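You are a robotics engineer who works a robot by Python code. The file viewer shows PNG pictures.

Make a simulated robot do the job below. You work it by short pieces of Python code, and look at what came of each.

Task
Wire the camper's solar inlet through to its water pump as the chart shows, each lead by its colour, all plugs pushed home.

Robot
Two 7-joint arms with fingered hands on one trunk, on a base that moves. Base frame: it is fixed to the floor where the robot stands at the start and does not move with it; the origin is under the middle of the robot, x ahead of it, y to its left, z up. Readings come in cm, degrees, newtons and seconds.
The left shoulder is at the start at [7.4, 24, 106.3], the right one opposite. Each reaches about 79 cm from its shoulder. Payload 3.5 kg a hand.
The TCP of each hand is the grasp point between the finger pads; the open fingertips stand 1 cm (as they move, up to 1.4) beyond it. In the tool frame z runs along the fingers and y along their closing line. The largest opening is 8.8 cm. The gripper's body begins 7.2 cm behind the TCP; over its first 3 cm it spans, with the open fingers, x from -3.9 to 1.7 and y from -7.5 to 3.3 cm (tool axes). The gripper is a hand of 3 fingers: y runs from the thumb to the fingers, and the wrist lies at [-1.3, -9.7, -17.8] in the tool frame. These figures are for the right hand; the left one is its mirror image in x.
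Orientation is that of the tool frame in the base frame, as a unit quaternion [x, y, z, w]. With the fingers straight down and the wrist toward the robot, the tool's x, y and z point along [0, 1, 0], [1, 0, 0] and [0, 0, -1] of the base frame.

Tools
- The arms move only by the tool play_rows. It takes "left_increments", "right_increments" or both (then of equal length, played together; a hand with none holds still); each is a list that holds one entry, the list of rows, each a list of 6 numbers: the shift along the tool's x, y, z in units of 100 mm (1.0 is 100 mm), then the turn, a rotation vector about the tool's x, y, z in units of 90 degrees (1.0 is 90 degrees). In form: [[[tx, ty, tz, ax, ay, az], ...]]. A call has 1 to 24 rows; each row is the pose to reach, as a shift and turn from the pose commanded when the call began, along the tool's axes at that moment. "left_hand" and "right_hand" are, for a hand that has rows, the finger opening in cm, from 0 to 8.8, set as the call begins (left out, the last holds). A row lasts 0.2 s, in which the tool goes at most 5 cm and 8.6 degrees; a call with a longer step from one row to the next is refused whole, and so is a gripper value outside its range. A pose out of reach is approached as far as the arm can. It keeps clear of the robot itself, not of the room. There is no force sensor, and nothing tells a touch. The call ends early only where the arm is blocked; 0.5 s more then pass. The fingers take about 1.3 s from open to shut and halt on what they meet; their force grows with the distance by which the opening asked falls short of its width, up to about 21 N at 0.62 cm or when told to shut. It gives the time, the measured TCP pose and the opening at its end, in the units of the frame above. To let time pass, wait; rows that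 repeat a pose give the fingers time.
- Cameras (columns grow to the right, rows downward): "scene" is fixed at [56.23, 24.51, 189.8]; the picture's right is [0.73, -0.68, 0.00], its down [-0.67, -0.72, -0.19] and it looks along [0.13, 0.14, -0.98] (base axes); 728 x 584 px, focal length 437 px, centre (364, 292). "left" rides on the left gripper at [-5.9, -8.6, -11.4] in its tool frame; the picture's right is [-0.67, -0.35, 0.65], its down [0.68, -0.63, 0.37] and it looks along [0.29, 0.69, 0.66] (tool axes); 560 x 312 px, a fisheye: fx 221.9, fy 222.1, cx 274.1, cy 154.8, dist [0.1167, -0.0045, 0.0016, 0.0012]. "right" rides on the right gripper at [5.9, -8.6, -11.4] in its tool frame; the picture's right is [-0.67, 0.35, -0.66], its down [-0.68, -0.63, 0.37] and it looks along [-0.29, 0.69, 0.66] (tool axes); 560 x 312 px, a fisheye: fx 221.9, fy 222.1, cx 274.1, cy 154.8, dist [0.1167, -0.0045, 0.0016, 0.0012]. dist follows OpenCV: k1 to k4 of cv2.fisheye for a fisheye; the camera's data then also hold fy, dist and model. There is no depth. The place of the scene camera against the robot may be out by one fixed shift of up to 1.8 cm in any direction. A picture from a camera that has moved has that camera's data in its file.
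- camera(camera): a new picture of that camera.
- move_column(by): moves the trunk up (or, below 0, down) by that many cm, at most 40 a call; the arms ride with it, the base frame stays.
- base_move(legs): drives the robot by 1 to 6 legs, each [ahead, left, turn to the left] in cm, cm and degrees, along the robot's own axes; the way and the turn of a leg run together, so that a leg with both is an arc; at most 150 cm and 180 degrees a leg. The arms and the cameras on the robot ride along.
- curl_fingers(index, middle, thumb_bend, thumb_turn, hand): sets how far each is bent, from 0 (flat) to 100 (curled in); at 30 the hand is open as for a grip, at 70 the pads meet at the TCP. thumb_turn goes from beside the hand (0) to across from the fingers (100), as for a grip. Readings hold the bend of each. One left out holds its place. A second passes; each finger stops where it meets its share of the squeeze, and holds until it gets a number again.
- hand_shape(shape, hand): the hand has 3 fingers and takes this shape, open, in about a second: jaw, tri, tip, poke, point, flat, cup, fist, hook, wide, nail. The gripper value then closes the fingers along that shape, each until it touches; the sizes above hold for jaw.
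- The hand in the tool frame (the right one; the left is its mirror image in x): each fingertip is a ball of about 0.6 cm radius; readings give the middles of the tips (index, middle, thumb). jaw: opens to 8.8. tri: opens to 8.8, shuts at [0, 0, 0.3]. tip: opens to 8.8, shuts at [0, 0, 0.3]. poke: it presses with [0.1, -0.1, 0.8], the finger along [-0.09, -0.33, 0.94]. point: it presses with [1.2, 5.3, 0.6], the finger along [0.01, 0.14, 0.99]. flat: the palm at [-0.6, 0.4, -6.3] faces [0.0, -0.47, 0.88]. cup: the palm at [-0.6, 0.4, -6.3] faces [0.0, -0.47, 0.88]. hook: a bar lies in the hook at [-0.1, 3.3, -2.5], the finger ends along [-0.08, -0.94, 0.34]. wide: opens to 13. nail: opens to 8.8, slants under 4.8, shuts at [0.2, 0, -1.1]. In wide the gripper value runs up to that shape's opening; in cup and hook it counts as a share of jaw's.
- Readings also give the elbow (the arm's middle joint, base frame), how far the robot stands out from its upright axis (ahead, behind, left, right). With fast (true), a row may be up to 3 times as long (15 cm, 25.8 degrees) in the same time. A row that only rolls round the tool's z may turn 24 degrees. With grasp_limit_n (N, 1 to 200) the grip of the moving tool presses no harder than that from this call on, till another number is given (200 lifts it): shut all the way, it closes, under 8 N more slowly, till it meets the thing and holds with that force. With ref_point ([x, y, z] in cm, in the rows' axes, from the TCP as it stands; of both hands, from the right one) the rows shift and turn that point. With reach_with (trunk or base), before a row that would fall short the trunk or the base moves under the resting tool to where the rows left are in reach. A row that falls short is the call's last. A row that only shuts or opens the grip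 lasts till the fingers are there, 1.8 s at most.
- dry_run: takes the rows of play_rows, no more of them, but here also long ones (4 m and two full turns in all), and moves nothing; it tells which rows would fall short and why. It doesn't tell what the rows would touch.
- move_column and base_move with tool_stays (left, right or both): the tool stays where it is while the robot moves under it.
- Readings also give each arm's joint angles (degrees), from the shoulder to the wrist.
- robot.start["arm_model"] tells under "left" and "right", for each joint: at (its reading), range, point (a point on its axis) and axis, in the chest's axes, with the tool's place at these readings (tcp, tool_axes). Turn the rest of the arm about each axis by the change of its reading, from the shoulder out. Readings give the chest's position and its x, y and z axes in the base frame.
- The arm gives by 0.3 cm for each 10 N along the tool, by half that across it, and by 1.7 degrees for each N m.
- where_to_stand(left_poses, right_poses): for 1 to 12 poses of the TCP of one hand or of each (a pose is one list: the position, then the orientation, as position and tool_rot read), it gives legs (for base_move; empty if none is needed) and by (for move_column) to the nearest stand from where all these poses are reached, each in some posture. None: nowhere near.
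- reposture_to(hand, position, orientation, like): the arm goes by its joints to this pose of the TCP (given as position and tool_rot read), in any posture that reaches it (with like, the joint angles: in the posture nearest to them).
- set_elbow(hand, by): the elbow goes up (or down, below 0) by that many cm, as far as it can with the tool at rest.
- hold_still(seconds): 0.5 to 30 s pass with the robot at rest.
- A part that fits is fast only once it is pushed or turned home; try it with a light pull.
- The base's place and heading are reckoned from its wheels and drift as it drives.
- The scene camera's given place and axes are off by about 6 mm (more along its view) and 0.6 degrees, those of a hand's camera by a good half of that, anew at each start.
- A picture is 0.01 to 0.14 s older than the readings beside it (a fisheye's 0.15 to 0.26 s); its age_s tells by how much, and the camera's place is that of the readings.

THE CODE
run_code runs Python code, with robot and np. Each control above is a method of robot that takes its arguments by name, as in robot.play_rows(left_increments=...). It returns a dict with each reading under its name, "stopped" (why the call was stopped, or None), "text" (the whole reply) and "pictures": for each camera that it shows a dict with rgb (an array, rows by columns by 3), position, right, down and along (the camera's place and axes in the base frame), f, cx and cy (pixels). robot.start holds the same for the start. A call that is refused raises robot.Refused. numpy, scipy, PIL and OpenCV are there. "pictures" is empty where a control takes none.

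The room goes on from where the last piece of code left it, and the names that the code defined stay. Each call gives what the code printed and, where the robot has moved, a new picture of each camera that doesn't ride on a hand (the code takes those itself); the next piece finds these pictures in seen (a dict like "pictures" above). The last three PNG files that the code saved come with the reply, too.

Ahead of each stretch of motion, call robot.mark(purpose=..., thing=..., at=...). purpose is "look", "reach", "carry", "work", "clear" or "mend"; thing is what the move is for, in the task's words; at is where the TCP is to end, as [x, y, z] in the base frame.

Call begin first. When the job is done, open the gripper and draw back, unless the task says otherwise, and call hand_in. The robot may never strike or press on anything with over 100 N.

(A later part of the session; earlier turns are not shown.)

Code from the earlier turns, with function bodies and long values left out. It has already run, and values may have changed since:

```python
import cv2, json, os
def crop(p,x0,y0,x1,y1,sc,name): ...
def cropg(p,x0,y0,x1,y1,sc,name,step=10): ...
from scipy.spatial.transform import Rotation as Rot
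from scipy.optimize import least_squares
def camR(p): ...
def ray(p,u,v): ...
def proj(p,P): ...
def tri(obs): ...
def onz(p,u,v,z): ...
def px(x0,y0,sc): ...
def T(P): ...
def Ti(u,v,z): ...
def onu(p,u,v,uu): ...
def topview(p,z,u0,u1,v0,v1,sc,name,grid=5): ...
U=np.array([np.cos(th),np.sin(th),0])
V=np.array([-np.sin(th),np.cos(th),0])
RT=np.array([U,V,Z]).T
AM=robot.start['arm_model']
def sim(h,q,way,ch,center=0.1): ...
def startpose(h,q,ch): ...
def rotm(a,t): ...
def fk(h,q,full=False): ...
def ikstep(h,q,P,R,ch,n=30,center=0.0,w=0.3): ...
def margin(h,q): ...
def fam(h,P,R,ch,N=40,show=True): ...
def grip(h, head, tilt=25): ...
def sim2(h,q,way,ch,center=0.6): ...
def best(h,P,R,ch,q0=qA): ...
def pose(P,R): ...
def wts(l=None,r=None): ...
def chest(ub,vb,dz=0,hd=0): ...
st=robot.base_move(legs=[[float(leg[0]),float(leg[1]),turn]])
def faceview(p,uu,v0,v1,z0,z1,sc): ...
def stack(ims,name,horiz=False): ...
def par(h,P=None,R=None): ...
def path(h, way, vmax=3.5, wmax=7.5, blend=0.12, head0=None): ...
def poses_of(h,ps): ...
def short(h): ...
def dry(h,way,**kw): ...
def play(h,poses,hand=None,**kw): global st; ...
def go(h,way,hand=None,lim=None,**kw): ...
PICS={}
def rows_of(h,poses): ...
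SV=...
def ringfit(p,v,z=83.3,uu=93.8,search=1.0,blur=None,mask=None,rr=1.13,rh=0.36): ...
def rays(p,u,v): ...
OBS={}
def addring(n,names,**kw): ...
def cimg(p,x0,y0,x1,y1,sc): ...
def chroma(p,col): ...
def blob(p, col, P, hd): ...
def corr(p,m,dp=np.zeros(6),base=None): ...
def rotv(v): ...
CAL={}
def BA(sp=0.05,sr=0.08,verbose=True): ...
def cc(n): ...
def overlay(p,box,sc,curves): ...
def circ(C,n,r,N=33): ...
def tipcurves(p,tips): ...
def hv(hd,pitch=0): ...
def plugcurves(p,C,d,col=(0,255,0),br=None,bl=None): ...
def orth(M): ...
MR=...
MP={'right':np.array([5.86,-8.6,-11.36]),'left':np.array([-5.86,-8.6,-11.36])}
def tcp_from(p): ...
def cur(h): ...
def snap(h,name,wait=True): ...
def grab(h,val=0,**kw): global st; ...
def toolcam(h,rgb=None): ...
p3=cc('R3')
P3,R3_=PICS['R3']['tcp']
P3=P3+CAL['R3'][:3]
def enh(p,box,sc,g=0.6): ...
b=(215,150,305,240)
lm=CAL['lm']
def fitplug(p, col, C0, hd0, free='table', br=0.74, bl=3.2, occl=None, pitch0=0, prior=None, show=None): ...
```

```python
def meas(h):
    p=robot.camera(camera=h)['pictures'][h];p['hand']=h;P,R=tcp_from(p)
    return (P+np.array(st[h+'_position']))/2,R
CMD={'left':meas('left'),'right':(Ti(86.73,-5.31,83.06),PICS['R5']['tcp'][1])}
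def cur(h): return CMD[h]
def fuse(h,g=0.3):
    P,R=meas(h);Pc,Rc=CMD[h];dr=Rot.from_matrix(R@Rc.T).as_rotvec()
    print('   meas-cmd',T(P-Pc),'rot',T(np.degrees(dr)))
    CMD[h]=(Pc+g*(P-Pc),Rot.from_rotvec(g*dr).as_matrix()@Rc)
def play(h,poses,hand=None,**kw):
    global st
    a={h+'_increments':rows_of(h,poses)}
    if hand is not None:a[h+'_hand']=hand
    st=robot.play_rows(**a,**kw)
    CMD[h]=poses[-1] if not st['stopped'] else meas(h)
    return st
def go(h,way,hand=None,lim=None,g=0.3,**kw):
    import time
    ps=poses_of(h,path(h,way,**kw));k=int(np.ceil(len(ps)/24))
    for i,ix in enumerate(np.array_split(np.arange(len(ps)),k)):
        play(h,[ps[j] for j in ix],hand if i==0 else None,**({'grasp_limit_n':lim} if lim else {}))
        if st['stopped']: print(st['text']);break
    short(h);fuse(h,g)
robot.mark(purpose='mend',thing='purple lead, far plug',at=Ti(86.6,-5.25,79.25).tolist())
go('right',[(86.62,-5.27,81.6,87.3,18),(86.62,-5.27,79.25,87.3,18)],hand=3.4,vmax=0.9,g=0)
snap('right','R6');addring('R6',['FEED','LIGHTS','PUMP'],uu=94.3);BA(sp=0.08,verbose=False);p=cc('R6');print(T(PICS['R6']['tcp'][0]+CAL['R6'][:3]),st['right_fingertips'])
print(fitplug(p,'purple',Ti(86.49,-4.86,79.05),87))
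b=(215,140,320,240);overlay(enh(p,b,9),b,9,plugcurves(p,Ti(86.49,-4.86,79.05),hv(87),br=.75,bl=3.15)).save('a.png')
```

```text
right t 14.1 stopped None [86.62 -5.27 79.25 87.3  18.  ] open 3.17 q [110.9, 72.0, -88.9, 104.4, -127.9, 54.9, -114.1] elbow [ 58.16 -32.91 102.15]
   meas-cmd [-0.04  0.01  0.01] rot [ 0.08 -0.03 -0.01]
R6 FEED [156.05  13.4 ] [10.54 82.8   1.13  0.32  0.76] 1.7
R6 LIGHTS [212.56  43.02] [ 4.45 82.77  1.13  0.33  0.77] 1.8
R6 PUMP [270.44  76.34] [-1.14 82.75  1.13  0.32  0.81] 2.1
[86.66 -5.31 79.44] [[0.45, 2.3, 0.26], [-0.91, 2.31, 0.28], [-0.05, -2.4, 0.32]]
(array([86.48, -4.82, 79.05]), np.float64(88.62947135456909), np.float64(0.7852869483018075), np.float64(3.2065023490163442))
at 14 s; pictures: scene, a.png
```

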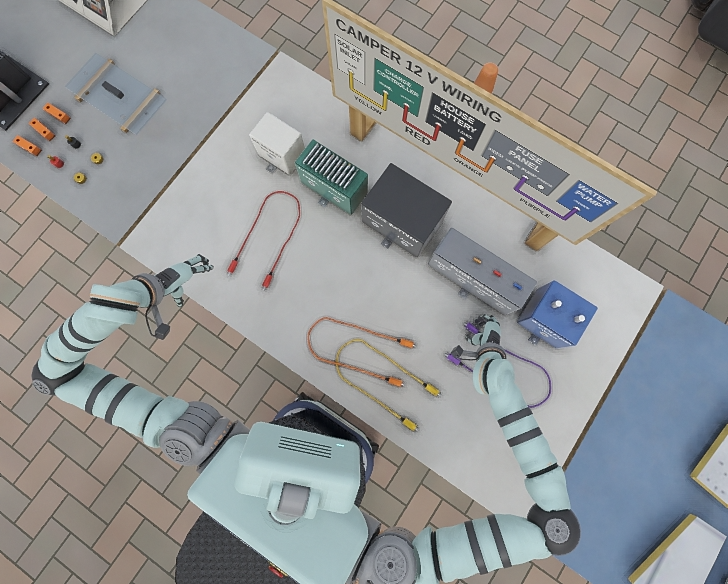

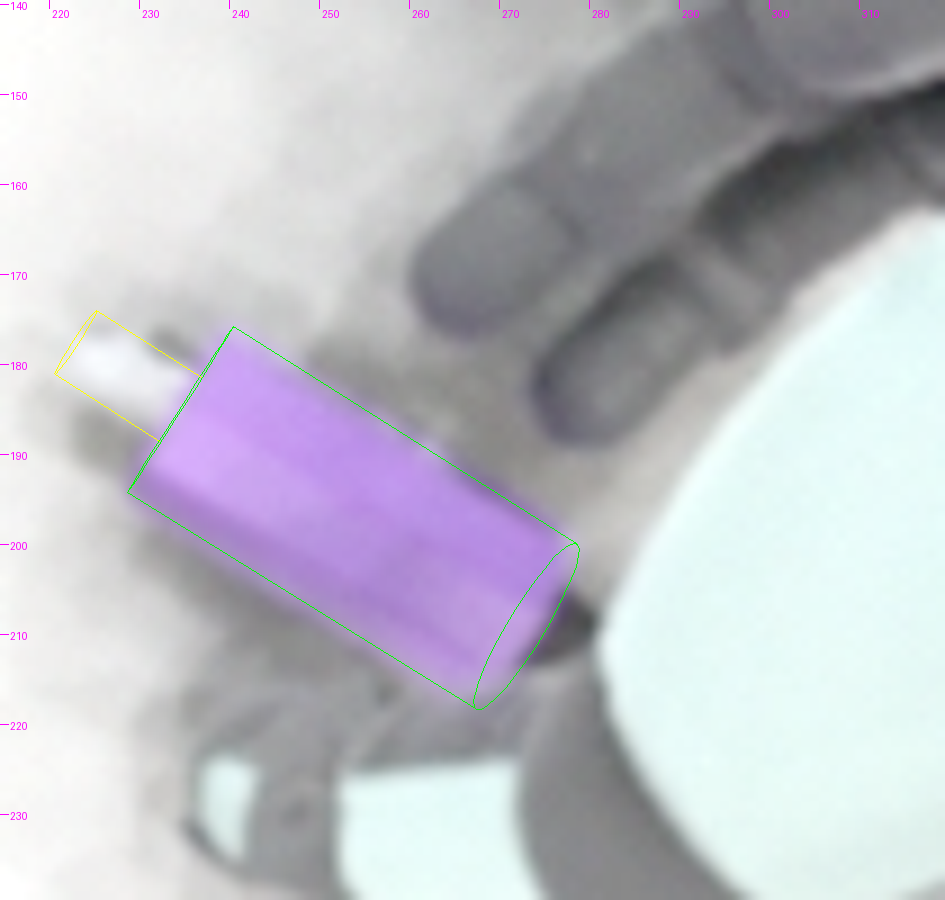

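```python
def fkw(h,q=None):
    p,r=fk(h,st[h+'_joint angles'] if q is None else q);cR=np.array(st['chest axes']).T
    return cR@p+np.array(st['chest position']),cR@r
for n,q in {'R2':[115.6,75.0,-85.1,103.4,-116.0,56.0,-123.6],'R3':[110.1,72.0,-88.3,102.3,-123.0,50.5,-118.2],'R5':[113.8,74.2,-87.3,104.0,-121.2,55.1,-119.2],'R6':st['right_joint angles']}.items():
    P,R=fkw('right',q);print(n,'fk',par('right',P,R),'cam',T(PICS[n]['tcp'][0]),'ba',T(PICS[n]['tcp'][0]+CAL[n][:3]),CAL[n][3:])
print(T(np.array(st['right_position'])),st['chest position'],st['chest axes'])
```

```text
R2 fk [86.26 -4.74 86.21 89.98 22.13] cam [86.57 -4.44 85.53] ba [86.5  -4.55 85.52] [-0.03 -0.    0.03]
R3 fk [86.93 -5.07 79.78 90.11 20.1 ] cam [87.27 -4.87 79.53] ba [87.19 -4.92 79.53] [0.02 0.   0.  ]
R5 fk [86.49 -5.44 83.28 88.25 20.27] cam [86.75 -5.41 83.11] ba [86.74 -5.31 83.04] [-0.02  0.01  0.01]
R6 fk [86.42 -5.38 79.61 87.11 18.21] cam [86.6  -5.31 79.27] ba [86.66 -5.31 79.44] [ 0.02 -0.01 -0.  ]
[86.56 -5.21 79.26] [26.51, 16.27, 96.44] [[0.8937, 0.2183, -0.392], [-0.2375, 0.9714, -0.0007], [0.3806, 0.0937, 0.92]]
at 14 s; pictures: none, as the robot has not moved
```

```python
ps=[(86.62,-5.25,79.42,87.8,15),(86.62,-5.23,79.35,88,11.5),(86.62,-5.22,79.27,88,10)]
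play('right',poses_of('right',ps));snap('right','R7');print(par('right',*fkw('right')))
grab('right',0)
snap('right','R8');b=(215,150,305,240);stack([overlay(enh(PICS['R7'],b,8),b,8,[]),overlay(enh(PICS['R8'],b,8),b,8,[])],'a.png',True)
print(st['right_bend'],par('right',*fkw('right')))
```

```text
[86.49 -5.41 79.59 87.83 10.08]
right t 16.5 stopped None [86.62 -5.22 79.27 88.   10.  ] open 1.21 q [115.3, 68.7, -92.3, 103.1, -129.9, 62.5, -118.8] elbow [ 59.2  -31.08 103.5 ]
[[0.5, 1.09, 0.26], [-0.93, 1.19, 0.29], [0.04, -1.12, 0.18]]
[66.0, 65.0, 64.0, 100.0] [86.44 -5.36 79.58 87.84 10.15]
at 17 s; pictures: scene, a.png
```

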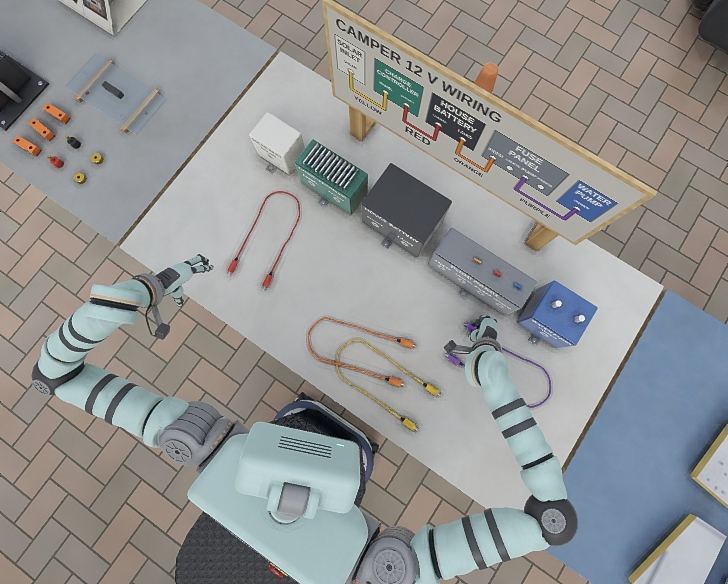

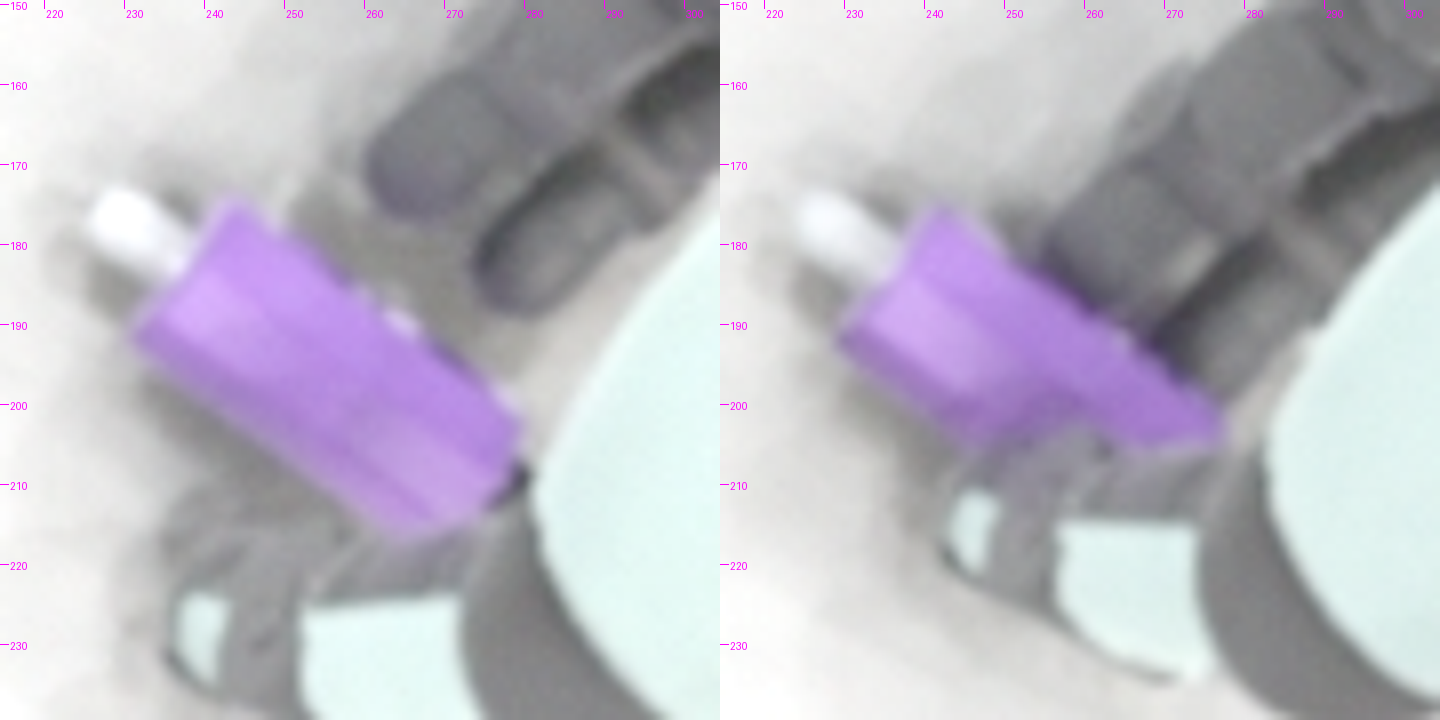

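```python
robot.mark(purpose='carry',thing='purple lead, plug to the water pump POWER socket',at=Ti(92.3,-19.3,83.45).tolist())
go('right',[(86.0,-5.8,83.3,84,10)],vmax=1.5)
print(st['right_fingertips'],st['right_bend'])
snap('right','R9');b=(215,150,305,240);stack([overlay(enh(PICS['R8'],b,8),b,8,[]),overlay(enh(PICS['R9'],b,8),b,8,[])],'a.png',True)
```

```text
right t 18.0 stopped None [86.  -5.8 83.3 84.  10. ] open 0.97 q [120.1, 70.7, -91.6, 104.8, -128.3, 69.0, -119.1] elbow [ 58.31 -31.8  104.86]
   meas-cmd [-0.01  0.05 -0.08] rot [0.1  0.51 0.14]
[[0.35, 1.13, 0.35], [-0.93, 1.19, 0.29], [0.0, -0.84, 0.16]] [66.0, 65.0, 66.0, 100.0]
at 18 s; pictures: scene, a.png
```

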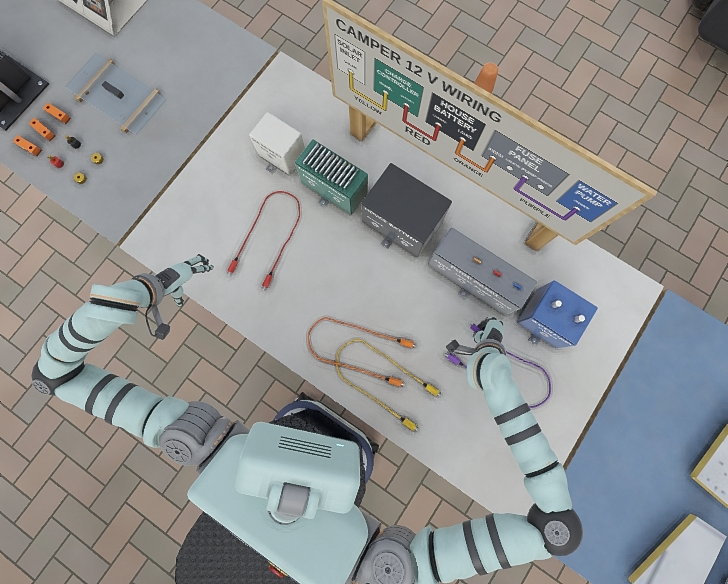

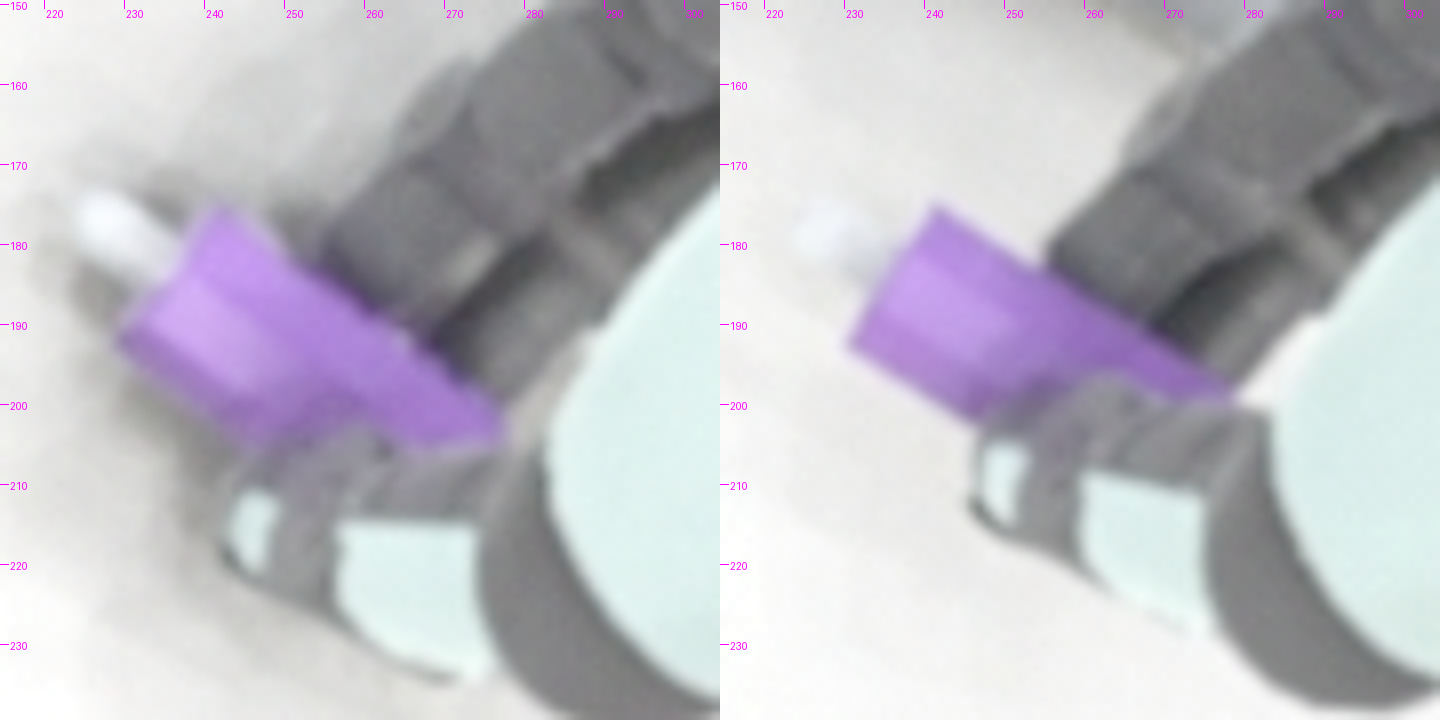

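```python
from scipy.spatial import ConvexHull
def polymask(poly):
    m=np.zeros((312,560),np.uint8);cv2.fillPoly(m,[np.array(poly,np.int32)],1);return m>0
TH={'right':polymask([(241,240),(241,204),(249,199),(260,193),(274,196),(281,196),(281,180),(330,180),(330,240)])}
def inhand(n,col,occl=None,r=0.78,l=3.2,yoff=0.0,ysig=0.04,show=True,yawsig=2.5,C0=None):
    h=PICS[n]['hand'];sg=1 if h=='right' else -1;p=toolcam(h,PICS[n]['rgb']);tips=np.array(PICS[n]['tips'])
    if occl is None: occl=TH[h]
    c=chroma(p,col)/(p['rgb'].astype(float).max(2)+15)
    yaw0=np.degrees(np.arctan2(tips[0,1]-tips[1,1],abs(tips[0,0]-tips[1,0])))
    yf=tips[0,1]+(tips[1,1]-tips[0,1])*(tips[2,0]-tips[0,0])/(tips[1,0]-tips[0,0]);yc=(yf+tips[2,1])/2+yoff
    def unpack(x):
        ya,pi=np.radians(x[3:5]);d=np.array([sg*np.cos(ya)*np.cos(pi),np.sin(ya),np.cos(ya)*np.sin(pi)]);return x[:3],d
    x=np.array([sg*0.4,yc,0.3,yaw0,10.]) if C0 is None else np.array(C0,float)
    q=proj(p,x[:3]).astype(int);x0,y0,x1,y1=q[0]-48,q[1]-40,q[0]+48,q[1]+40
    cw=c[y0:y1,x0:x1];X,Y=np.meshgrid(np.arange(x0,x1),np.arange(y0,y1));pix=np.stack([X,Y],-1).astype(float);oc=occl[y0:y1,x0:x1]
    def sd(C,d,r_):
        pt=proj(p,np.vstack([circ(C+d*l/2,d,r_,17)[:-1],circ(C-d*l/2,d,r_,17)[:-1]]));e=ConvexHull(pt).equations
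        return (pix@e[:,:2].T+e[:,2]).max(-1)
    x=np.r_[x,r]
    for it in range(4):
        s=sd(*unpack(x),x[5]);m=(abs(s)<(8,5,3,3)[it])&~oc
        top=np.median(cw[(s<-3)&~oc]);bg=np.median(cw[(s>3)&(s<9)&~oc]);w=np.clip((cw-bg)/(top-bg),0,1)
        def f(x):
            C,d=unpack(x);yth=C[1]+d[1]/d[0]*(tips[2,0]-C[0])
            return np.r_[(1/(1+np.exp(np.clip(sd(C,d,x[5])/(1.2,0.8,0.65,0.65)[it],-30,30)))-w)[m],(yth-yc)/ysig*.5,(x[3]-yaw0)/yawsig*.5,(x[5]-r)/0.03*.5]
        so=least_squares(f,x,x_scale=[.1,.1,.1,3,3,.05],loss='soft_l1',f_scale=0.3);x=so.x
    C,d=unpack(x);print(n,'C',C,'yaw,pitch,r',x[3:],'yaw0 %.1f yc %.2f'%(yaw0,yc),'front',C+d*l/2,'tip',C+d*(l/2+0.85))
    if show:
        b=(x0,y0,x1,y1);overlay(enh(p,b,8,0.8),b,8,plugcurves(p,C,d,br=x[5],bl=l)).save(f'ih_{n}.png')
    return C,d
PINL=0.85
addring('R8',['FEED','LIGHTS','PUMP'],uu=94.3);addring('R9',['FEED','LIGHTS','PUMP'],uu=94.3);BA(sp=0.08,verbose=False)
P8=PICS['R8']['tcp'][0]+CAL['R8'][:3];print(T(P8))
C,d=inhand('R8','purple');print('world',T(P8+PICS['R8']['tcp'][1]@C),RT.T@PICS['R8']['tcp'][1]@d)
C,d=inhand('R9','purple')
```

```text
R8 FEED [168.99 -10.46] [10.62 82.9   1.18  0.36  0.69] 1.2
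R8 LIGHTS [226.59  30.79] [ 4.49 82.82  1.14  0.33  0.77] 2.1
R8 PUMP [282.67  74.15] [-1.13 82.79  1.14  0.33  0.8 ] 2.3
R9 FEED [146.17  25.6 ] [10.52 82.87  1.13  0.32  0.75] 2.0
R9 LIGHTS [199.15  60.82] [ 4.44 82.83  1.14  0.32  0.81] 2.3
R9 PUMP [250.    96.07] [-1.14 82.81  1.13  0.32  0.77] 2.9
[86.69 -5.23 79.25]
R8 C [ 0.17 -0.01  0.64] yaw,pitch,r [-3.3  12.    0.81] yaw0 -4.0 yc 0.00 front [ 1.73 -0.1   0.97] tip [ 2.56 -0.15  1.14]
world [86.69 -4.95 78.65] [-0.02  1.   -0.03]
R9 C [0.16 0.14 0.68] yaw,pitch,r [-4.21 15.78  0.75] yaw0 -2.7 yc 0.15 front [1.7  0.03 1.12] tip [ 2.51 -0.04  1.35]
at 18 s; pictures: ih_R8.png, ih_R9.png
```

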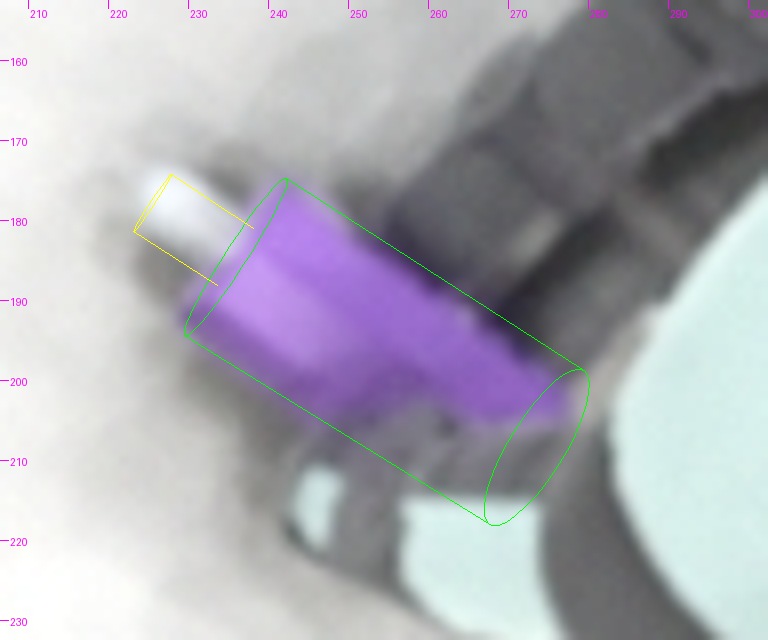

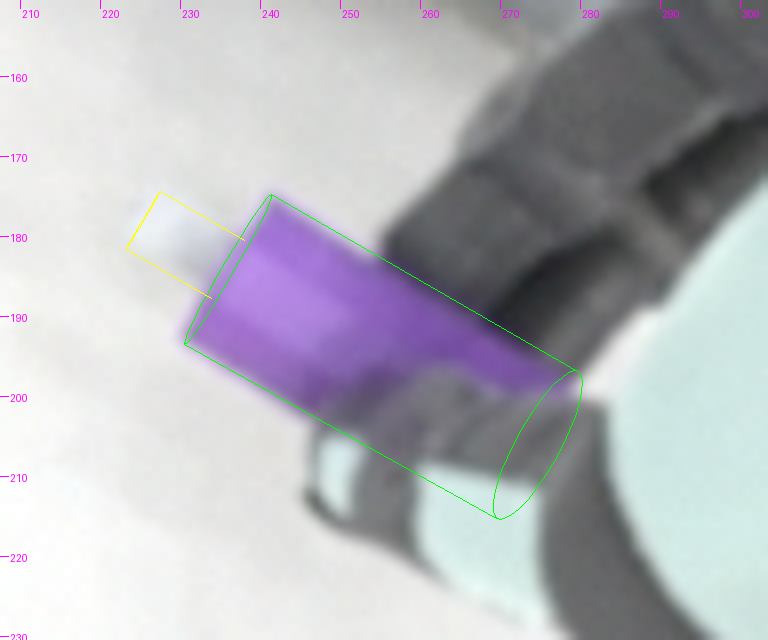

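```python
OBS.pop(('R8','FEED'),None)
go('right',[(84.5,-12.5,86.5,42,12),(87.0,-19.2,84.2,-3,14)],vmax=2.5,wmax=7)
print(st['right_fingertips'],st['right_bend'])
snap('right','R10');crop(PICS['R10'],0,0,560,312,2.5,'r.png');C,d=inhand('R10','purple',yoff=-0.18)
```

```text
right t 21.5 stopped None [ 87.  -19.2  84.2  -3.   14. ] open 0.92 q [127.9, 62.8, -104.4, 88.4, -142.4, 121.2, -74.9] elbow [ 60.41 -27.53 107.34]
   meas-cmd [-0.23 -0.03 -0.13] rot [-0.3   0.03 -0.21]
[[0.38, 0.89, 0.26], [-0.93, 1.19, 0.29], [-0.1, -0.95, 0.24]] [68.0, 65.0, 66.0, 100.0]
R10 C [ 0.18 -0.22  0.28] yaw,pitch,r [-12.96  11.45   0.69] yaw0 -12.9 yc -0.16 front [ 1.7  -0.58  0.58] tip [ 2.52 -0.77  0.75]
at 21 s; pictures: scene, r.png, ih_R10.png
```

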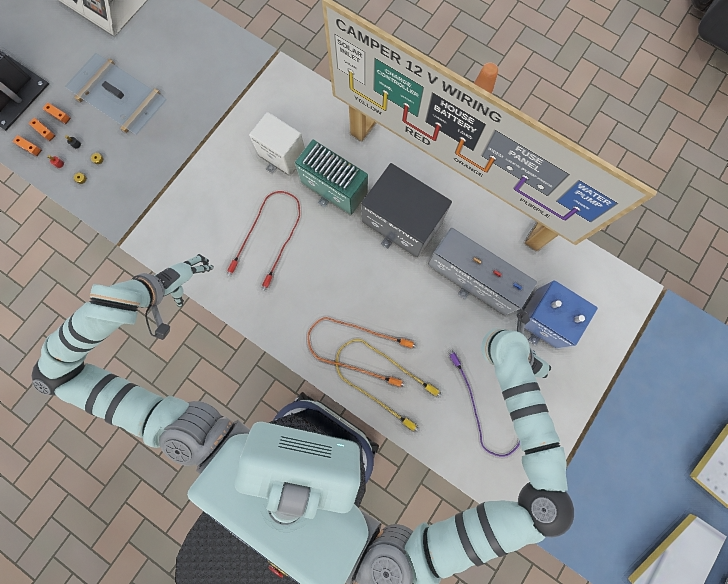

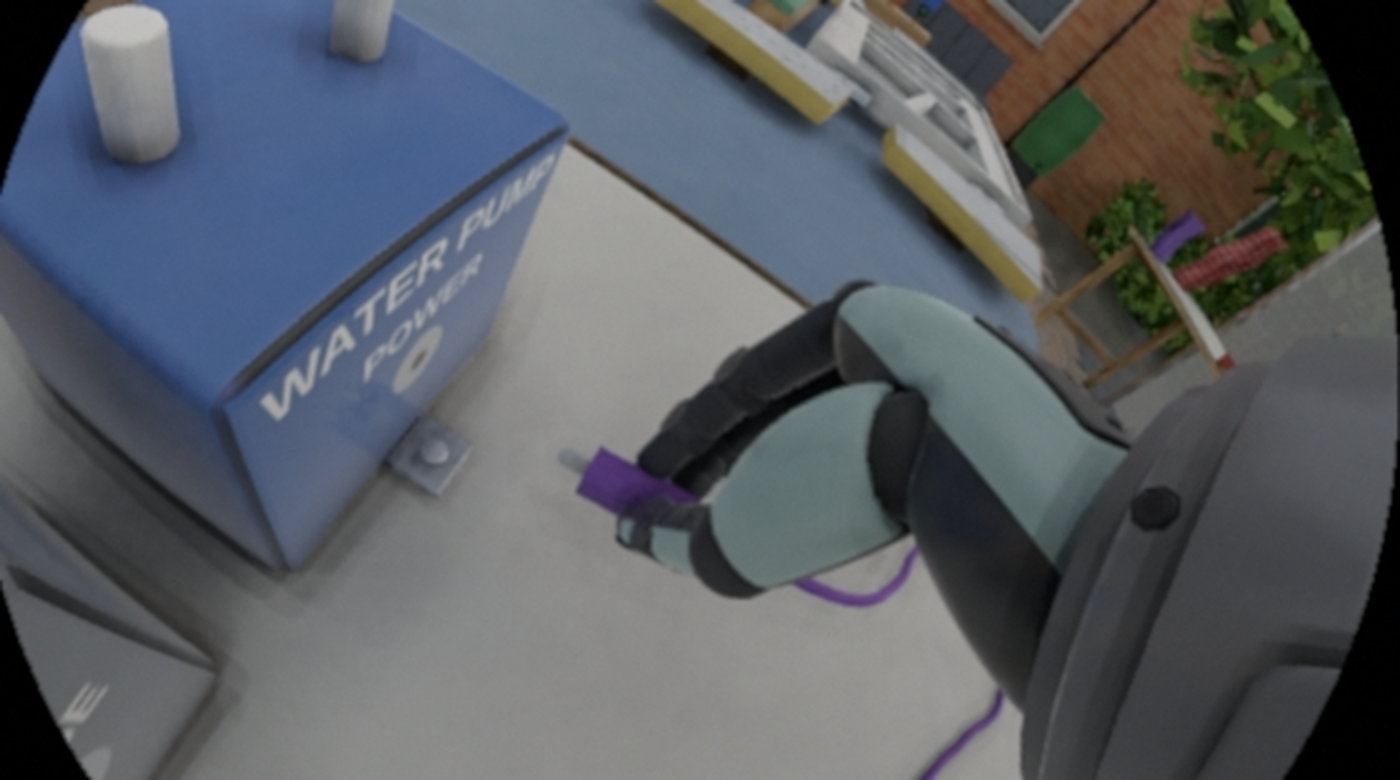

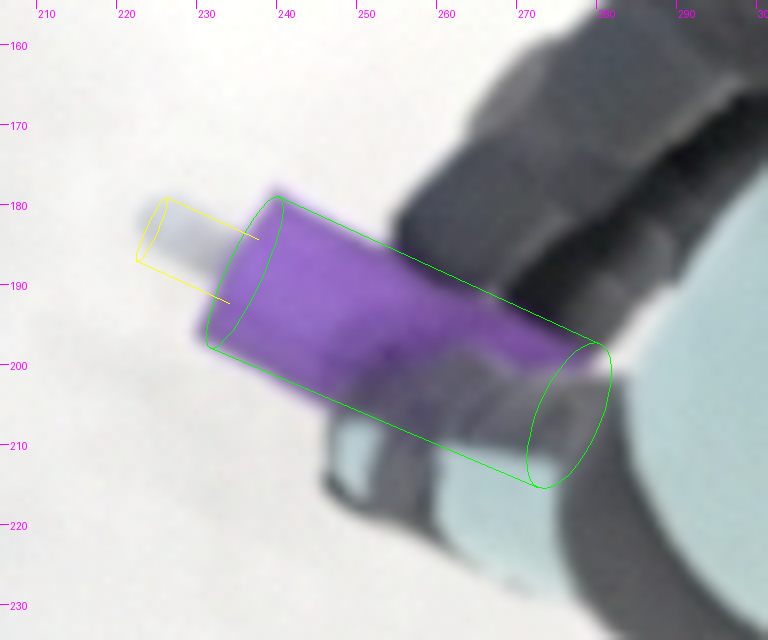

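```python
cropg(seen['scene'],430,290,590,470,6,'b.png')
b=(215,160,295,230);stack([overlay(enh(PICS[n],b,6,0.8),b,6,[]) for n in('R8','R9','R10')],'a.png',True)
addring('R10',['POWER'],uu=94.3);BA(sp=0.08)
```

```text
R10 POWER [167.08 143.07] [-18.74  83.77   1.08   0.32   0.84] 3.6
left [-0.21  0.01 -0.16  0.11 -0.1  -0.01] +- [0.08 0.05 0.11 0.15 0.12 0.13]
right [-0.13  0.29 -0.17  0.33 -0.21 -0.07] +- [0.05 0.05 0.07 0.12 0.1  0.11]
scene [ 0.87  0.2  -0.47  0.03 -0.07  0.25] +- [0.8  0.63 0.26 0.31 0.42 0.13]
base [ 0.09  0.34 -0.23] +- [0.15 0.21 0.14]
plane [94.3  -0.01 83.09] +- [0.09 0.13 0.08]
zp [-4.09] +- [0.07]
{'SOLAR': [94.31, 63.55, 83.09], 'PANEL': [94.31, 50.15, 83.09], 'BATTERY': [94.3, 42.15, 83.09], 'CHARGE': [94.3, 30.18, 83.1], 'LOAD': [94.3, 21.18, 83.09], 'FEED': [94.29, 10.18, 83.09], 'LIGHTS': [94.3, 4.17, 83.09], 'PUMP': [94.3, -1.33, 83.09], 'FRIDGE': [94.3, -6.91, 83.09], 'POWER': [94.3, -19.4, 83.09], 'o_far': [74.06, 6.8, 78.99], 'o_near': [64.5, 3.89, 79.0], 'p_far': [87.32, -4.76, 78.99], 'p_near': [77.3, -5.1, 79.0], 'r_l': [65.2, 55.16, 79.0], 'r_r': [67.19, 45.4, 79.0], 'y_far': [68.0, -4.62, 79.0], 'y_near': [58.0, -4.49, 79.01]}
L0 rms 0.10 [-0.03  0.03 -0.01  0.   -0.02 -0.  ]
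L1 rms 0.04 [-0.02  0.03 -0.03 -0.01  0.02  0.03]
R0 rms 0.13 [ 0.04 -0.02  0.02  0.01  0.01 -0.03]
R1 rms 0.11 [ 0.09  0.04 -0.03 -0.01 -0.01 -0.01]
R10 rms 0.01 [-0.03 -0.01 -0.01 -0.    0.    0.  ]
R2 rms 0.08 [-0.06 -0.13 -0.04 -0.03 -0.    0.03]
R3 rms 0.05 [-0.09 -0.06 -0.02  0.02  0.    0.  ]
R5 rms 0.05 [-0.05  0.1  -0.1  -0.02  0.01  0.01]
R6 rms 0.02 [ 0.04  0.02  0.15  0.02 -0.01 -0.  ]
R8 rms 0.04 [ 0.09 -0.02  0.07  0.01 -0.   -0.01]
R9 rms 0.02 [ 0.03  0.    0.04  0.   -0.01 -0.  ]
S0 rms 0.15
at 21 s; pictures: b.png, a.png
```

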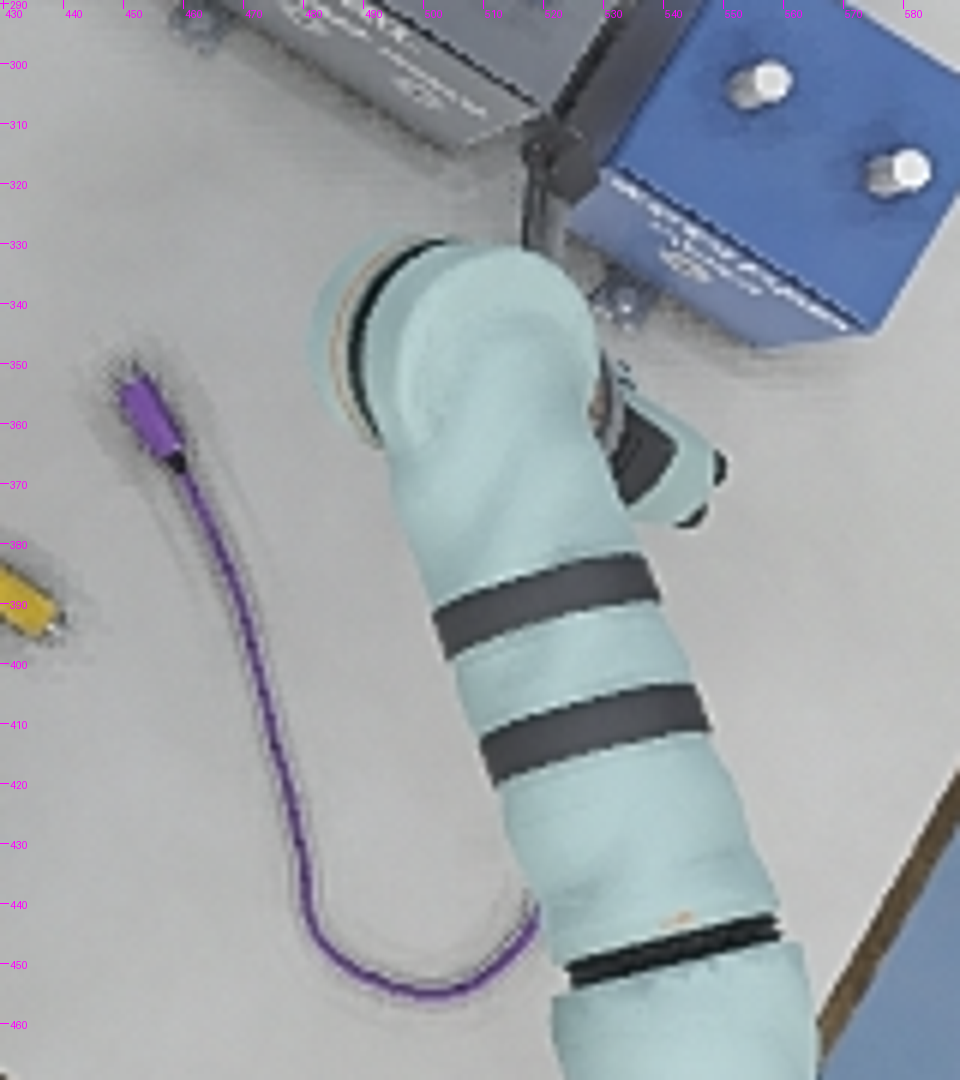

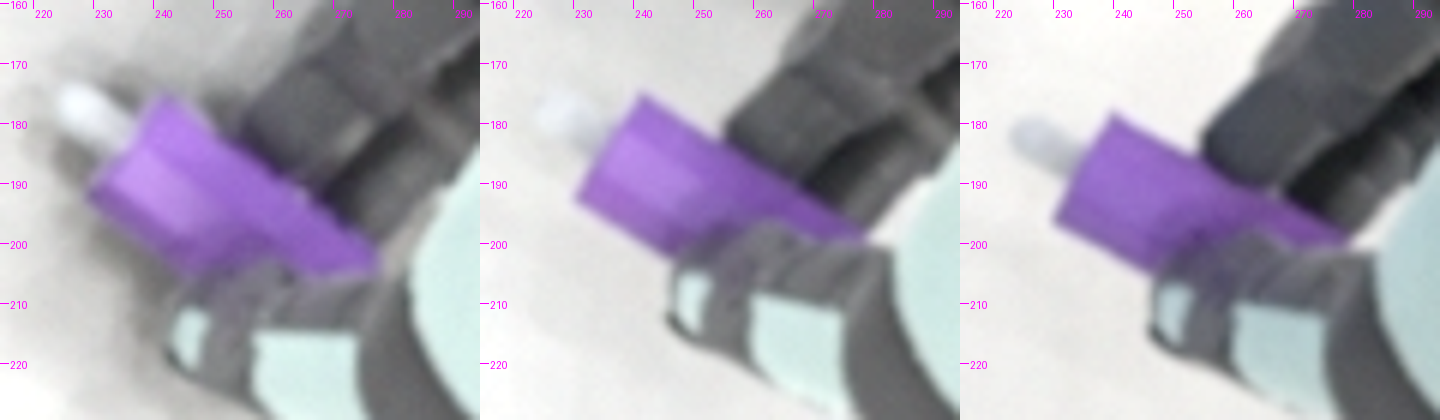

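```python
addring('R7',['LIGHTS','PUMP'],uu=94.3);BA(sp=0.08,verbose=False);lm=CAL['lm'];zp=lm['p_far'][2]
def bapose(n):
    P,R=PICS[n]['tcp'];return P+CAL[n][:3],rotv(CAL[n][3:])@R
f7=fitplug(cc('R7'),'purple',Ti(86.48,-4.85,zp),88,br=.76);P7,R7=bapose('R7');print(f7,T(P7))
C7=R7.T@(Ti(*f7[0])-P7);d7=R7.T@hv(f7[1]);print('tool',C7,d7,'front',C7+d7*1.6)
for n in('R8','R9'):
    for t in PICS[n]['tips']:
        w=np.array(t)-C7;w-=d7*(w@d7);print(n,w,np.linalg.norm(w).round(2))
def edgefit(n,col,box,occl):
    # sub-pixel points on the barrel's outline
    p=PICS[n];c=chroma(p,col)/(p['rgb'].astype(float).max(2)+15);x0,y0,x1,y1=box
    cw=cv2.resize(c[y0:y1,x0:x1],None,fx=8,fy=8,interpolation=cv2.INTER_CUBIC);top=np.median(cw[cw>0.6*cw.max()]);bg=np.median(cw[cw<0.2*top])
    cs,_=cv2.findContours((cw>(top+bg)/2).astype(np.uint8),cv2.RETR_EXTERNAL,cv2.CHAIN_APPROX_NONE);e=max(cs,key=len)[:,0]
    return (e+0.5)/8-0.5+[x0,y0]
import matplotlib;matplotlib.use('Agg');import matplotlib.pyplot as plt
fig,ax=plt.subplots(figsize=(12,9))
for n in('R7','R8','R9','R10'):
    e=edgefit(n,'purple',(215,160,295,230),None);ax.plot(e[:,0],e[:,1],label=n)
ax.invert_yaxis();ax.set_aspect(1);ax.legend();ax.grid();fig.savefig('a.png');plt.close()
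```

```text
R7 LIGHTS [227.21  30.73] [ 4.44 82.87  1.14  0.33  0.76] 2.0
R7 PUMP [283.52  74.04] [-1.18 82.87  1.14  0.33  0.81] 2.4
(array([86.46, -4.85, 78.99]), np.float64(88.37552063678059), np.float64(0.7878349346743166), np.float64(3.0699392491508966)) [86.66 -5.18 79.22]
tool [ 0.28 -0.2   0.28] [ 0.98 -0.    0.17] front [ 1.85 -0.21  0.56]
R8 [ 0.02  1.29 -0.06] 1.29
R8 [-0.03  1.38  0.22] 1.4
R8 [ 0.01 -0.92 -0.06] 0.92
R9 [-0.    1.33  0.05] 1.33
R9 [-0.03  1.38  0.22] 1.4
R9 [ 0.01 -0.64 -0.07] 0.65
Traceback (most recent call last):
  File "code36", line 16, in <module>
    import matplotlib;matplotlib.use('Agg');import matplotlib.pyplot as plt
    ^^^^^^^^^^^^^^^^^
ModuleNotFoundError: No module named 'matplotlib'
at 21 s; pictures: none, as the robot has not moved
```

```python
def inhand2(n,col,D=(1.26,1.32,0.74),Ds=0.08,occl=None,r=0.76,l=3.15,show=True,x0_=None,fe=1.0,rs=0.03):
    h=PICS[n]['hand'];sg=1 if h=='right' else -1;p=toolcam(h,PICS[n]['rgb']);tips=np.array(PICS[n]['tips'])
    if occl is None: occl=TH[h]
    c=chroma(p,col)/(p['rgb'].astype(float).max(2)+15)
    def unpack(x):
        ya,pi=np.radians(x[3:5]);d=np.array([sg*np.cos(ya)*np.cos(pi),np.sin(ya),np.cos(ya)*np.sin(pi)]);return x[:3]-d*l/2,d
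    x=np.array([sg*1.8,-0.2,0.7,-3,15.,r]) if x0_ is None else np.array(x0_,float)
    q=proj(p,unpack(x)[0]).astype(int);x0,y0,x1,y1=q[0]-48,q[1]-40,q[0]+48,q[1]+40
    cw=c[y0:y1,x0:x1];X,Y=np.meshgrid(np.arange(x0,x1),np.arange(y0,y1));pix=np.stack([X,Y],-1).astype(float);oc=occl[y0:y1,x0:x1]
    def sd(C,d,r_):
        pt=proj(p,np.vstack([circ(C+d*l/2,d,r_,17)[:-1],circ(C-d*l/2,d,r_,17)[:-1]]));e=ConvexHull(pt).equations
        return (pix@e[:,:2].T+e[:,2]).max(-1)
    def dist(C,d):
        w=tips-C;w=w-np.outer(w@d,d);return np.linalg.norm(w,axis=1)
    for it in range(4):
        s=sd(*unpack(x),x[5]);m=(abs(s)<(8,5,3,3)[it])&~oc
        top=np.median(cw[(s<-3)&~oc]);bg=np.median(cw[(s>3)&(s<9)&~oc]);w=np.clip((cw-bg)/(top-bg),0,1)
        def f(x):
            C,d=unpack(x)
            return np.r_[(1/(1+np.exp(np.clip(sd(C,d,x[5])/(1.2,0.8,0.65,0.65)[it],-30,30)))-w)[m],(dist(C,d)-np.array(D))/Ds*.5,(x[5]-r)/rs*.5]
        so=least_squares(f,x,x_scale=[.1,.1,.1,3,3,.05],loss='soft_l1',f_scale=0.3);x=so.x
    C,d=unpack(x);print(n,'C',C,'yaw,pitch,r',x[3:],'dist',dist(C,d),'front',C+d*l/2,'tip',C+d*(l/2+PINL),'cost %.2f'%so.cost)
    if show:
        b=(x0,y0,x1,y1);overlay(enh(p,b,8,0.8),b,8,plugcurves(p,C,d,br=x[5],bl=l)).save(f'ih_{n}.png')
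    return C,d
oc=TH['right']|polymask([(254,180),(254,188),(262,194),(270,194),(270,180)])
inhand2('R8','purple',D=(1.29,1.4,.92),show=False);inhand2('R9','purple');C,d=inhand2('R10','purple',occl=oc)
inhand2('R10','purple',occl=oc,x0_=[1.7,-.2,1.3,-7,22,.76],show=False)
```

```text
R8 C [ 0.3  -0.21  0.33] yaw,pitch,r [-1.72 13.92  0.79] dist [1.31 1.39 0.92] front [ 1.83 -0.26  0.71] tip [ 2.66 -0.29  0.91] cost 3.67
R9 C [ 0.31 -0.14  0.25] yaw,pitch,r [-4.61 15.32  0.73] dist [1.27 1.28 0.72] front [ 1.83 -0.27  0.66] tip [ 2.64 -0.33  0.89] cost 1.56
R10 C [ 0.26 -0.34  0.08] yaw,pitch,r [-13.12  11.55   0.68] dist [1.25 1.32 0.7 ] front [ 1.76 -0.7   0.38] tip [ 2.57 -0.89  0.55] cost 1.10
R10 C [ 0.13 -0.13  0.44] yaw,pitch,r [ 0.26 31.76  0.71] dist [1.06 1.4  0.82] front [ 1.47 -0.13  1.27] tip [ 2.19 -0.12  1.71] cost 1.20
at 21 s; pictures: ih_R9.png, ih_R10.png
```

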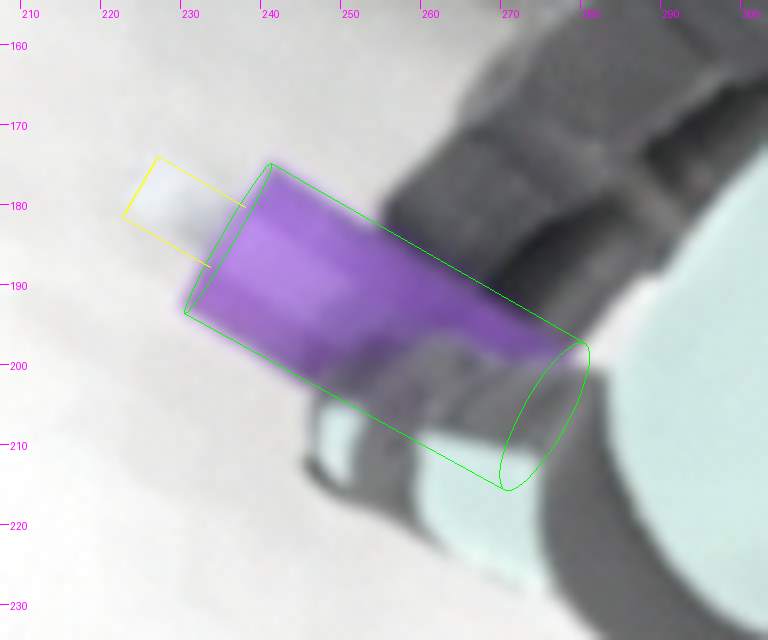

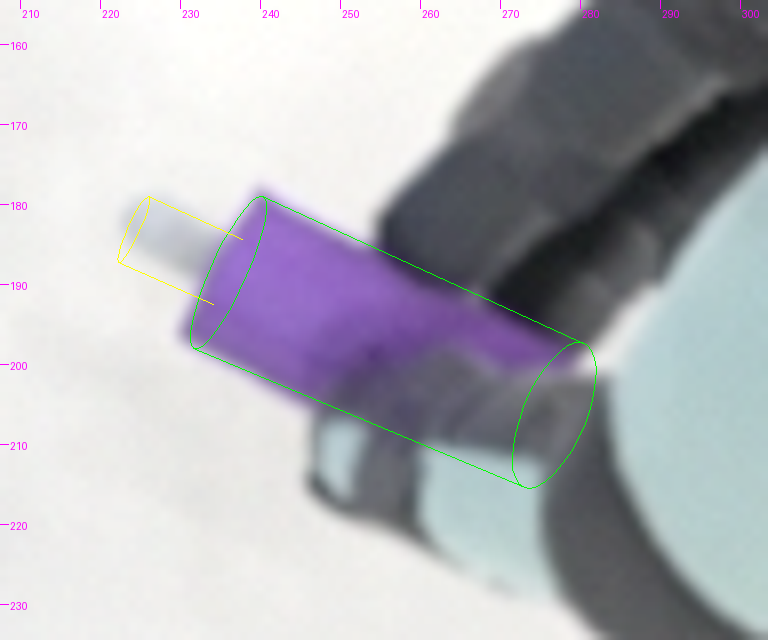

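```python
def chestnow(): return np.array(st['chest position']),orth(np.array(st['chest axes']).T)
def handpts(h):
    s=1 if h=='right' else -1
    return np.array([[0,3.2,1],[0,-3.2,1],[0,5,-3],[0,-5.5,-4],[2*s,0,-6],[-3.9*s,-7.5,-9],[-3.9*s,3.3,-9],[1.7*s,3.3,-9],[7.5*s,-10,-10.5],[7.5*s,-7,-11],[4*s,-10,-10.5],[-1.3*s,-9.7,-17.8]])
def camat(h,P,R):
    q=toolcam(h);C=R@camR(q);q.update(position=P+R@q['position'],right=C[:,0],down=C[:,1],along=C[:,2]);return q
def observer(h,targets,campos,q0,avoid=(),wq=1.0,pix=None,wpos=0.5):
    cp,cR=chestnow();rg=np.radians(AM[h]['range']);mid=rg.mean(1);hw=np.diff(rg)[:,0]/2;HP=handpts(h)
    def f(x,show=False):
        p,r,ps,ax=fk(h,np.degrees(x),True);P=cR@p+cp;R=cR@r;ps=ps@cR.T+cp;c=camat(h,P,R)
        uv=proj(c,np.array(targets));xx=uv[:,0] if h=='left' else 548-uv[:,0];yy=uv[:,1]
        pts=P+HP@R.T;t=pts@RT;arm=np.array([ps[3]+(ps[5]-ps[3])*k for k in(0,.33,.66,1)])
        out=[(c['position']-campos)*wpos,np.maximum(0,295-xx)/5,np.maximum(0,xx-440)/5,np.maximum(0,35-yy)/5,np.maximum(0,yy-190)/5,
             np.maximum(0,83.5-t[:,2])*2,np.maximum(0,np.minimum(t[:,0]-89.5,97-t[:,2]))*2,np.maximum(0,90-arm[:,2]),np.maximum(0,np.minimum(arm@U-85,101-arm[:,2])),3*((x-mid)/hw)**7,wq*(x-np.radians(q0))*.5,[max(0,np.radians(30)-x[5])*10,max(0,np.radians(35)-x[3])*10]]
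        for a,dm in avoid: out.append(np.maximum(0,dm-np.linalg.norm(np.vstack([pts,arm])-a,axis=1)))
        if show: print('q',np.degrees(x).round(0),'tcp',T(P),'cam',T(c['position']),'uv',uv.round(0).tolist(),'minz %.1f maxu %.1f'%(t[:,2].min(),t[:,0].max()),'elbow',T(ps[3]),'wrist',T(ps[5]),'\n  axes',(RT.T@R).T.round(2).tolist());return np.degrees(x),P,R
        return np.concatenate(out)
    so=least_squares(f,np.radians(q0),bounds=(rg[:,0],rg[:,1]));print('cost %.1f'%so.cost);return f(so.x,True)
tg=[lm['POWER'],lm['POWER']-5*U];av=[(Ti(87,-10,100),11),(Ti(93,-10.5,96),9),(Ti(76,-18,104),11)]
for q0 in ([130,20,-110,70,-150,60,-110],[100,30,-75,60,-90,55,110],[130,20,-110,60,-100,80,-140],[110,20,-90,60,-60,70,150]):
    observer('left',tg,Ti(78,10,93),q0,av,wq=.5)
```

```text
cost 2.2
q [ 120.   49.  -91.   92. -126.   29. -141.] tcp [87.39  4.63 86.17] cam [74.37  9.85 92.98] uv [[328.0, 75.0], [352.0, 58.0]] minz 84.0 maxu 89.6 elbow [ 63.54  41.87 103.62] wrist [77.39 17.21 98.55] 
  axes [[0.75, 0.66, 0.04], [0.59, -0.7, 0.4], [0.29, -0.28, -0.91]]
cost 0.2
q [117.  40. -86.  71. -54.  30. 130.] tcp [88.57  0.2  87.08] cam [78.38 10.39 93.03] uv [[295.0, 132.0], [316.0, 110.0]] minz 84.8 maxu 91.0 elbow [ 65.01  37.62 101.19] wrist [83.72 15.93 98.95] 
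  axes [[0.95, 0.29, 0.11], [0.22, -0.87, 0.43], [0.22, -0.39, -0.9]]
cost 0.5
q [  92.   42.  -62.   88. -100.   29. -124.] tcp [83.55  0.29 83.91] cam [77.57  9.98 94.57] uv [[329.0, 115.0], [353.0, 133.0]] minz 83.4 maxu 89.5 elbow [63.3  42.83 89.9 ] wrist [79.05 18.82 90.84] 
  axes [[0.12, 0.43, -0.89], [0.96, -0.29, -0.01], [-0.26, -0.86, -0.45]]
cost 0.6
q [ 126.   40. -118.   81.   49.   29.  118.] tcp [82.2  -0.84 83.88] cam [78.11 10.28 94.03] uv [[295.0, 105.0], [319.0, 122.0]] minz 83.5 maxu 89.5 elbow [ 64.51  37.12 104.2 ] wrist [81.02 18.53 89.81] 
  axes [[0.18, 0.36, -0.92], [0.89, -0.45, 0.0], [-0.41, -0.82, -0.4]]
at 21 s; pictures: none, as the robot has not moved
```

```python
qo,Po,Ro=observer('left',tg,Ti(77,9,93),[130,20,-110,70,-150,60,-110],av,wq=.4)
Pm=Ti(73,24,100);q,e,el=ikstep('left',qo,Pm,Ro,chestnow(),40,0.6,0.3);print(q,e,T(el))
cp,cR=chestnow();qs=np.array(st['left_joint angles'])
for k in np.linspace(0,1,9):
    p,r,ps,ax=fk('left',qs+(q-qs)*k,True);P=cR@p+cp;print(T(P),'minz %.0f'%(P+handpts('left')@(cR@r).T)[:,2].min(),T(cR@ps[3]+cp))
```

```text
cost 1.3
q [ 123.   47.  -94.   92. -126.   29. -138.] tcp [87.32  4.04 85.95] cam [74.29  8.91 93.  ] uv [[324.0, 72.0], [349.0, 54.0]] minz 83.8 maxu 89.6 elbow [ 63.61  40.73 104.72] wrist [77.25 16.16 98.73] 
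  axes [[0.74, 0.67, 0.05], [0.6, -0.7, 0.38], [0.29, -0.25, -0.92]]
[ 134.74   96.73  -84.78  127.11  -92.01   44.09 -172.  ] 0.4115151646861852 [ 45.9   58.84 108.51]
[56.65 52.03 97.41] minz 96 [26.4 63.3 97.8]
[65.81 53.28 98.44] minz 97 [31.06 63.92 94.89]
[ 73.95  52.18 103.64] minz 100 [36.11 63.79 93.81]
[ 78.46  47.2  112.19] minz 103 [40.79 63.07 94.48]
[ 77.6   37.87 120.17] minz 110 [44.5  62.01 96.57]
[ 72.72  26.48 122.3 ] minz 110 [46.87 60.86 99.56]
[ 68.36  17.99 116.52] minz 111 [ 47.78  59.86 102.89]
[ 68.56  16.88 106.78] minz 105 [ 47.36  59.16 106.02]
[72.94 23.83 99.93] minz 98 [ 45.9   58.84 108.51]
at 21 s; pictures: none, as the robot has not moved
```

```python
def slerp(Ra,Rb,t): return Rot.from_rotvec(Rot.from_matrix(Rb@Ra.T).as_rotvec()*t).as_matrix()@Ra
Rm=slerp(grip('left',-90,0),Ro,0.55);Pm=Ti(76,13,97)
q,e,el=ikstep('left',np.array([135,55,-98,108,-128,50,-115.]),Pm,Rm,chestnow(),40,0.6,0.3);print(q,e,T(el));qm=q.copy()
for k in np.linspace(0,1,9):
    p,r,ps,ax=fk('left',qs+(qm-qs)*k,True);P=cR@p+cp;print(T(P),'minz %.0f'%(P+handpts('left')@(cR@r).T)[:,2].min(),T(cR@ps[3]+cp))
for k in np.linspace(0,1,6):
    q,e,el=ikstep('left',q,Pm+(Po-Pm)*k,slerp(Rm,Ro,k),chestnow(),10,0.6,0.3);print(q.round(0),round(e,2),T(el))
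```

```text
[ 141.71   66.32  -89.67  118.16 -121.49   67.35 -131.13] 0.0059852764689839865 [ 56.33  47.75 113.25]
[56.65 52.03 97.41] minz 96 [26.4 63.3 97.8]
[66.08 55.11 98.46] minz 96 [30.2  63.8  93.08]
[ 74.71  55.19 103.09] minz 99 [35.72 63.41 89.83]
[ 80.11  49.58 111.09] minz 99 [42.19 62.05 88.74]
[ 79.7   37.26 119.12] minz 106 [48.62 59.78 90.11]
[ 73.53  21.17 121.02] minz 108 [53.98 56.84 93.86]
[ 67.02   8.37 113.16] minz 105 [57.39 53.58 99.51]
[ 67.72   5.5  101.09] minz 100 [ 58.25  50.42 106.28]
[76. 13. 97.] minz 95 [ 56.33  47.75 113.25]
[ 139.   66.  -87.  118. -123.   69. -132.] 0.0 [ 56.73  47.89 112.56]
[ 136.   63.  -89.  115. -125.   61. -132.] 0.0 [ 58.24  46.8  111.32]
[ 134.   60.  -92.  111. -127.   53. -131.] 0.0 [ 59.56  45.45 110.34]
[ 132.   56.  -96.  106. -128.   43. -130.] 0.0 [ 60.84  43.87 109.29]
[ 130.   52.  -98.   99. -128.   34. -130.] 0.0 [ 62.08  42.05 108.05]
[ 128.   47. -102.   92. -126.   24. -131.] 0.0 [ 63.21  39.92 106.74]
at 21 s; pictures: none, as the robot has not moved
```

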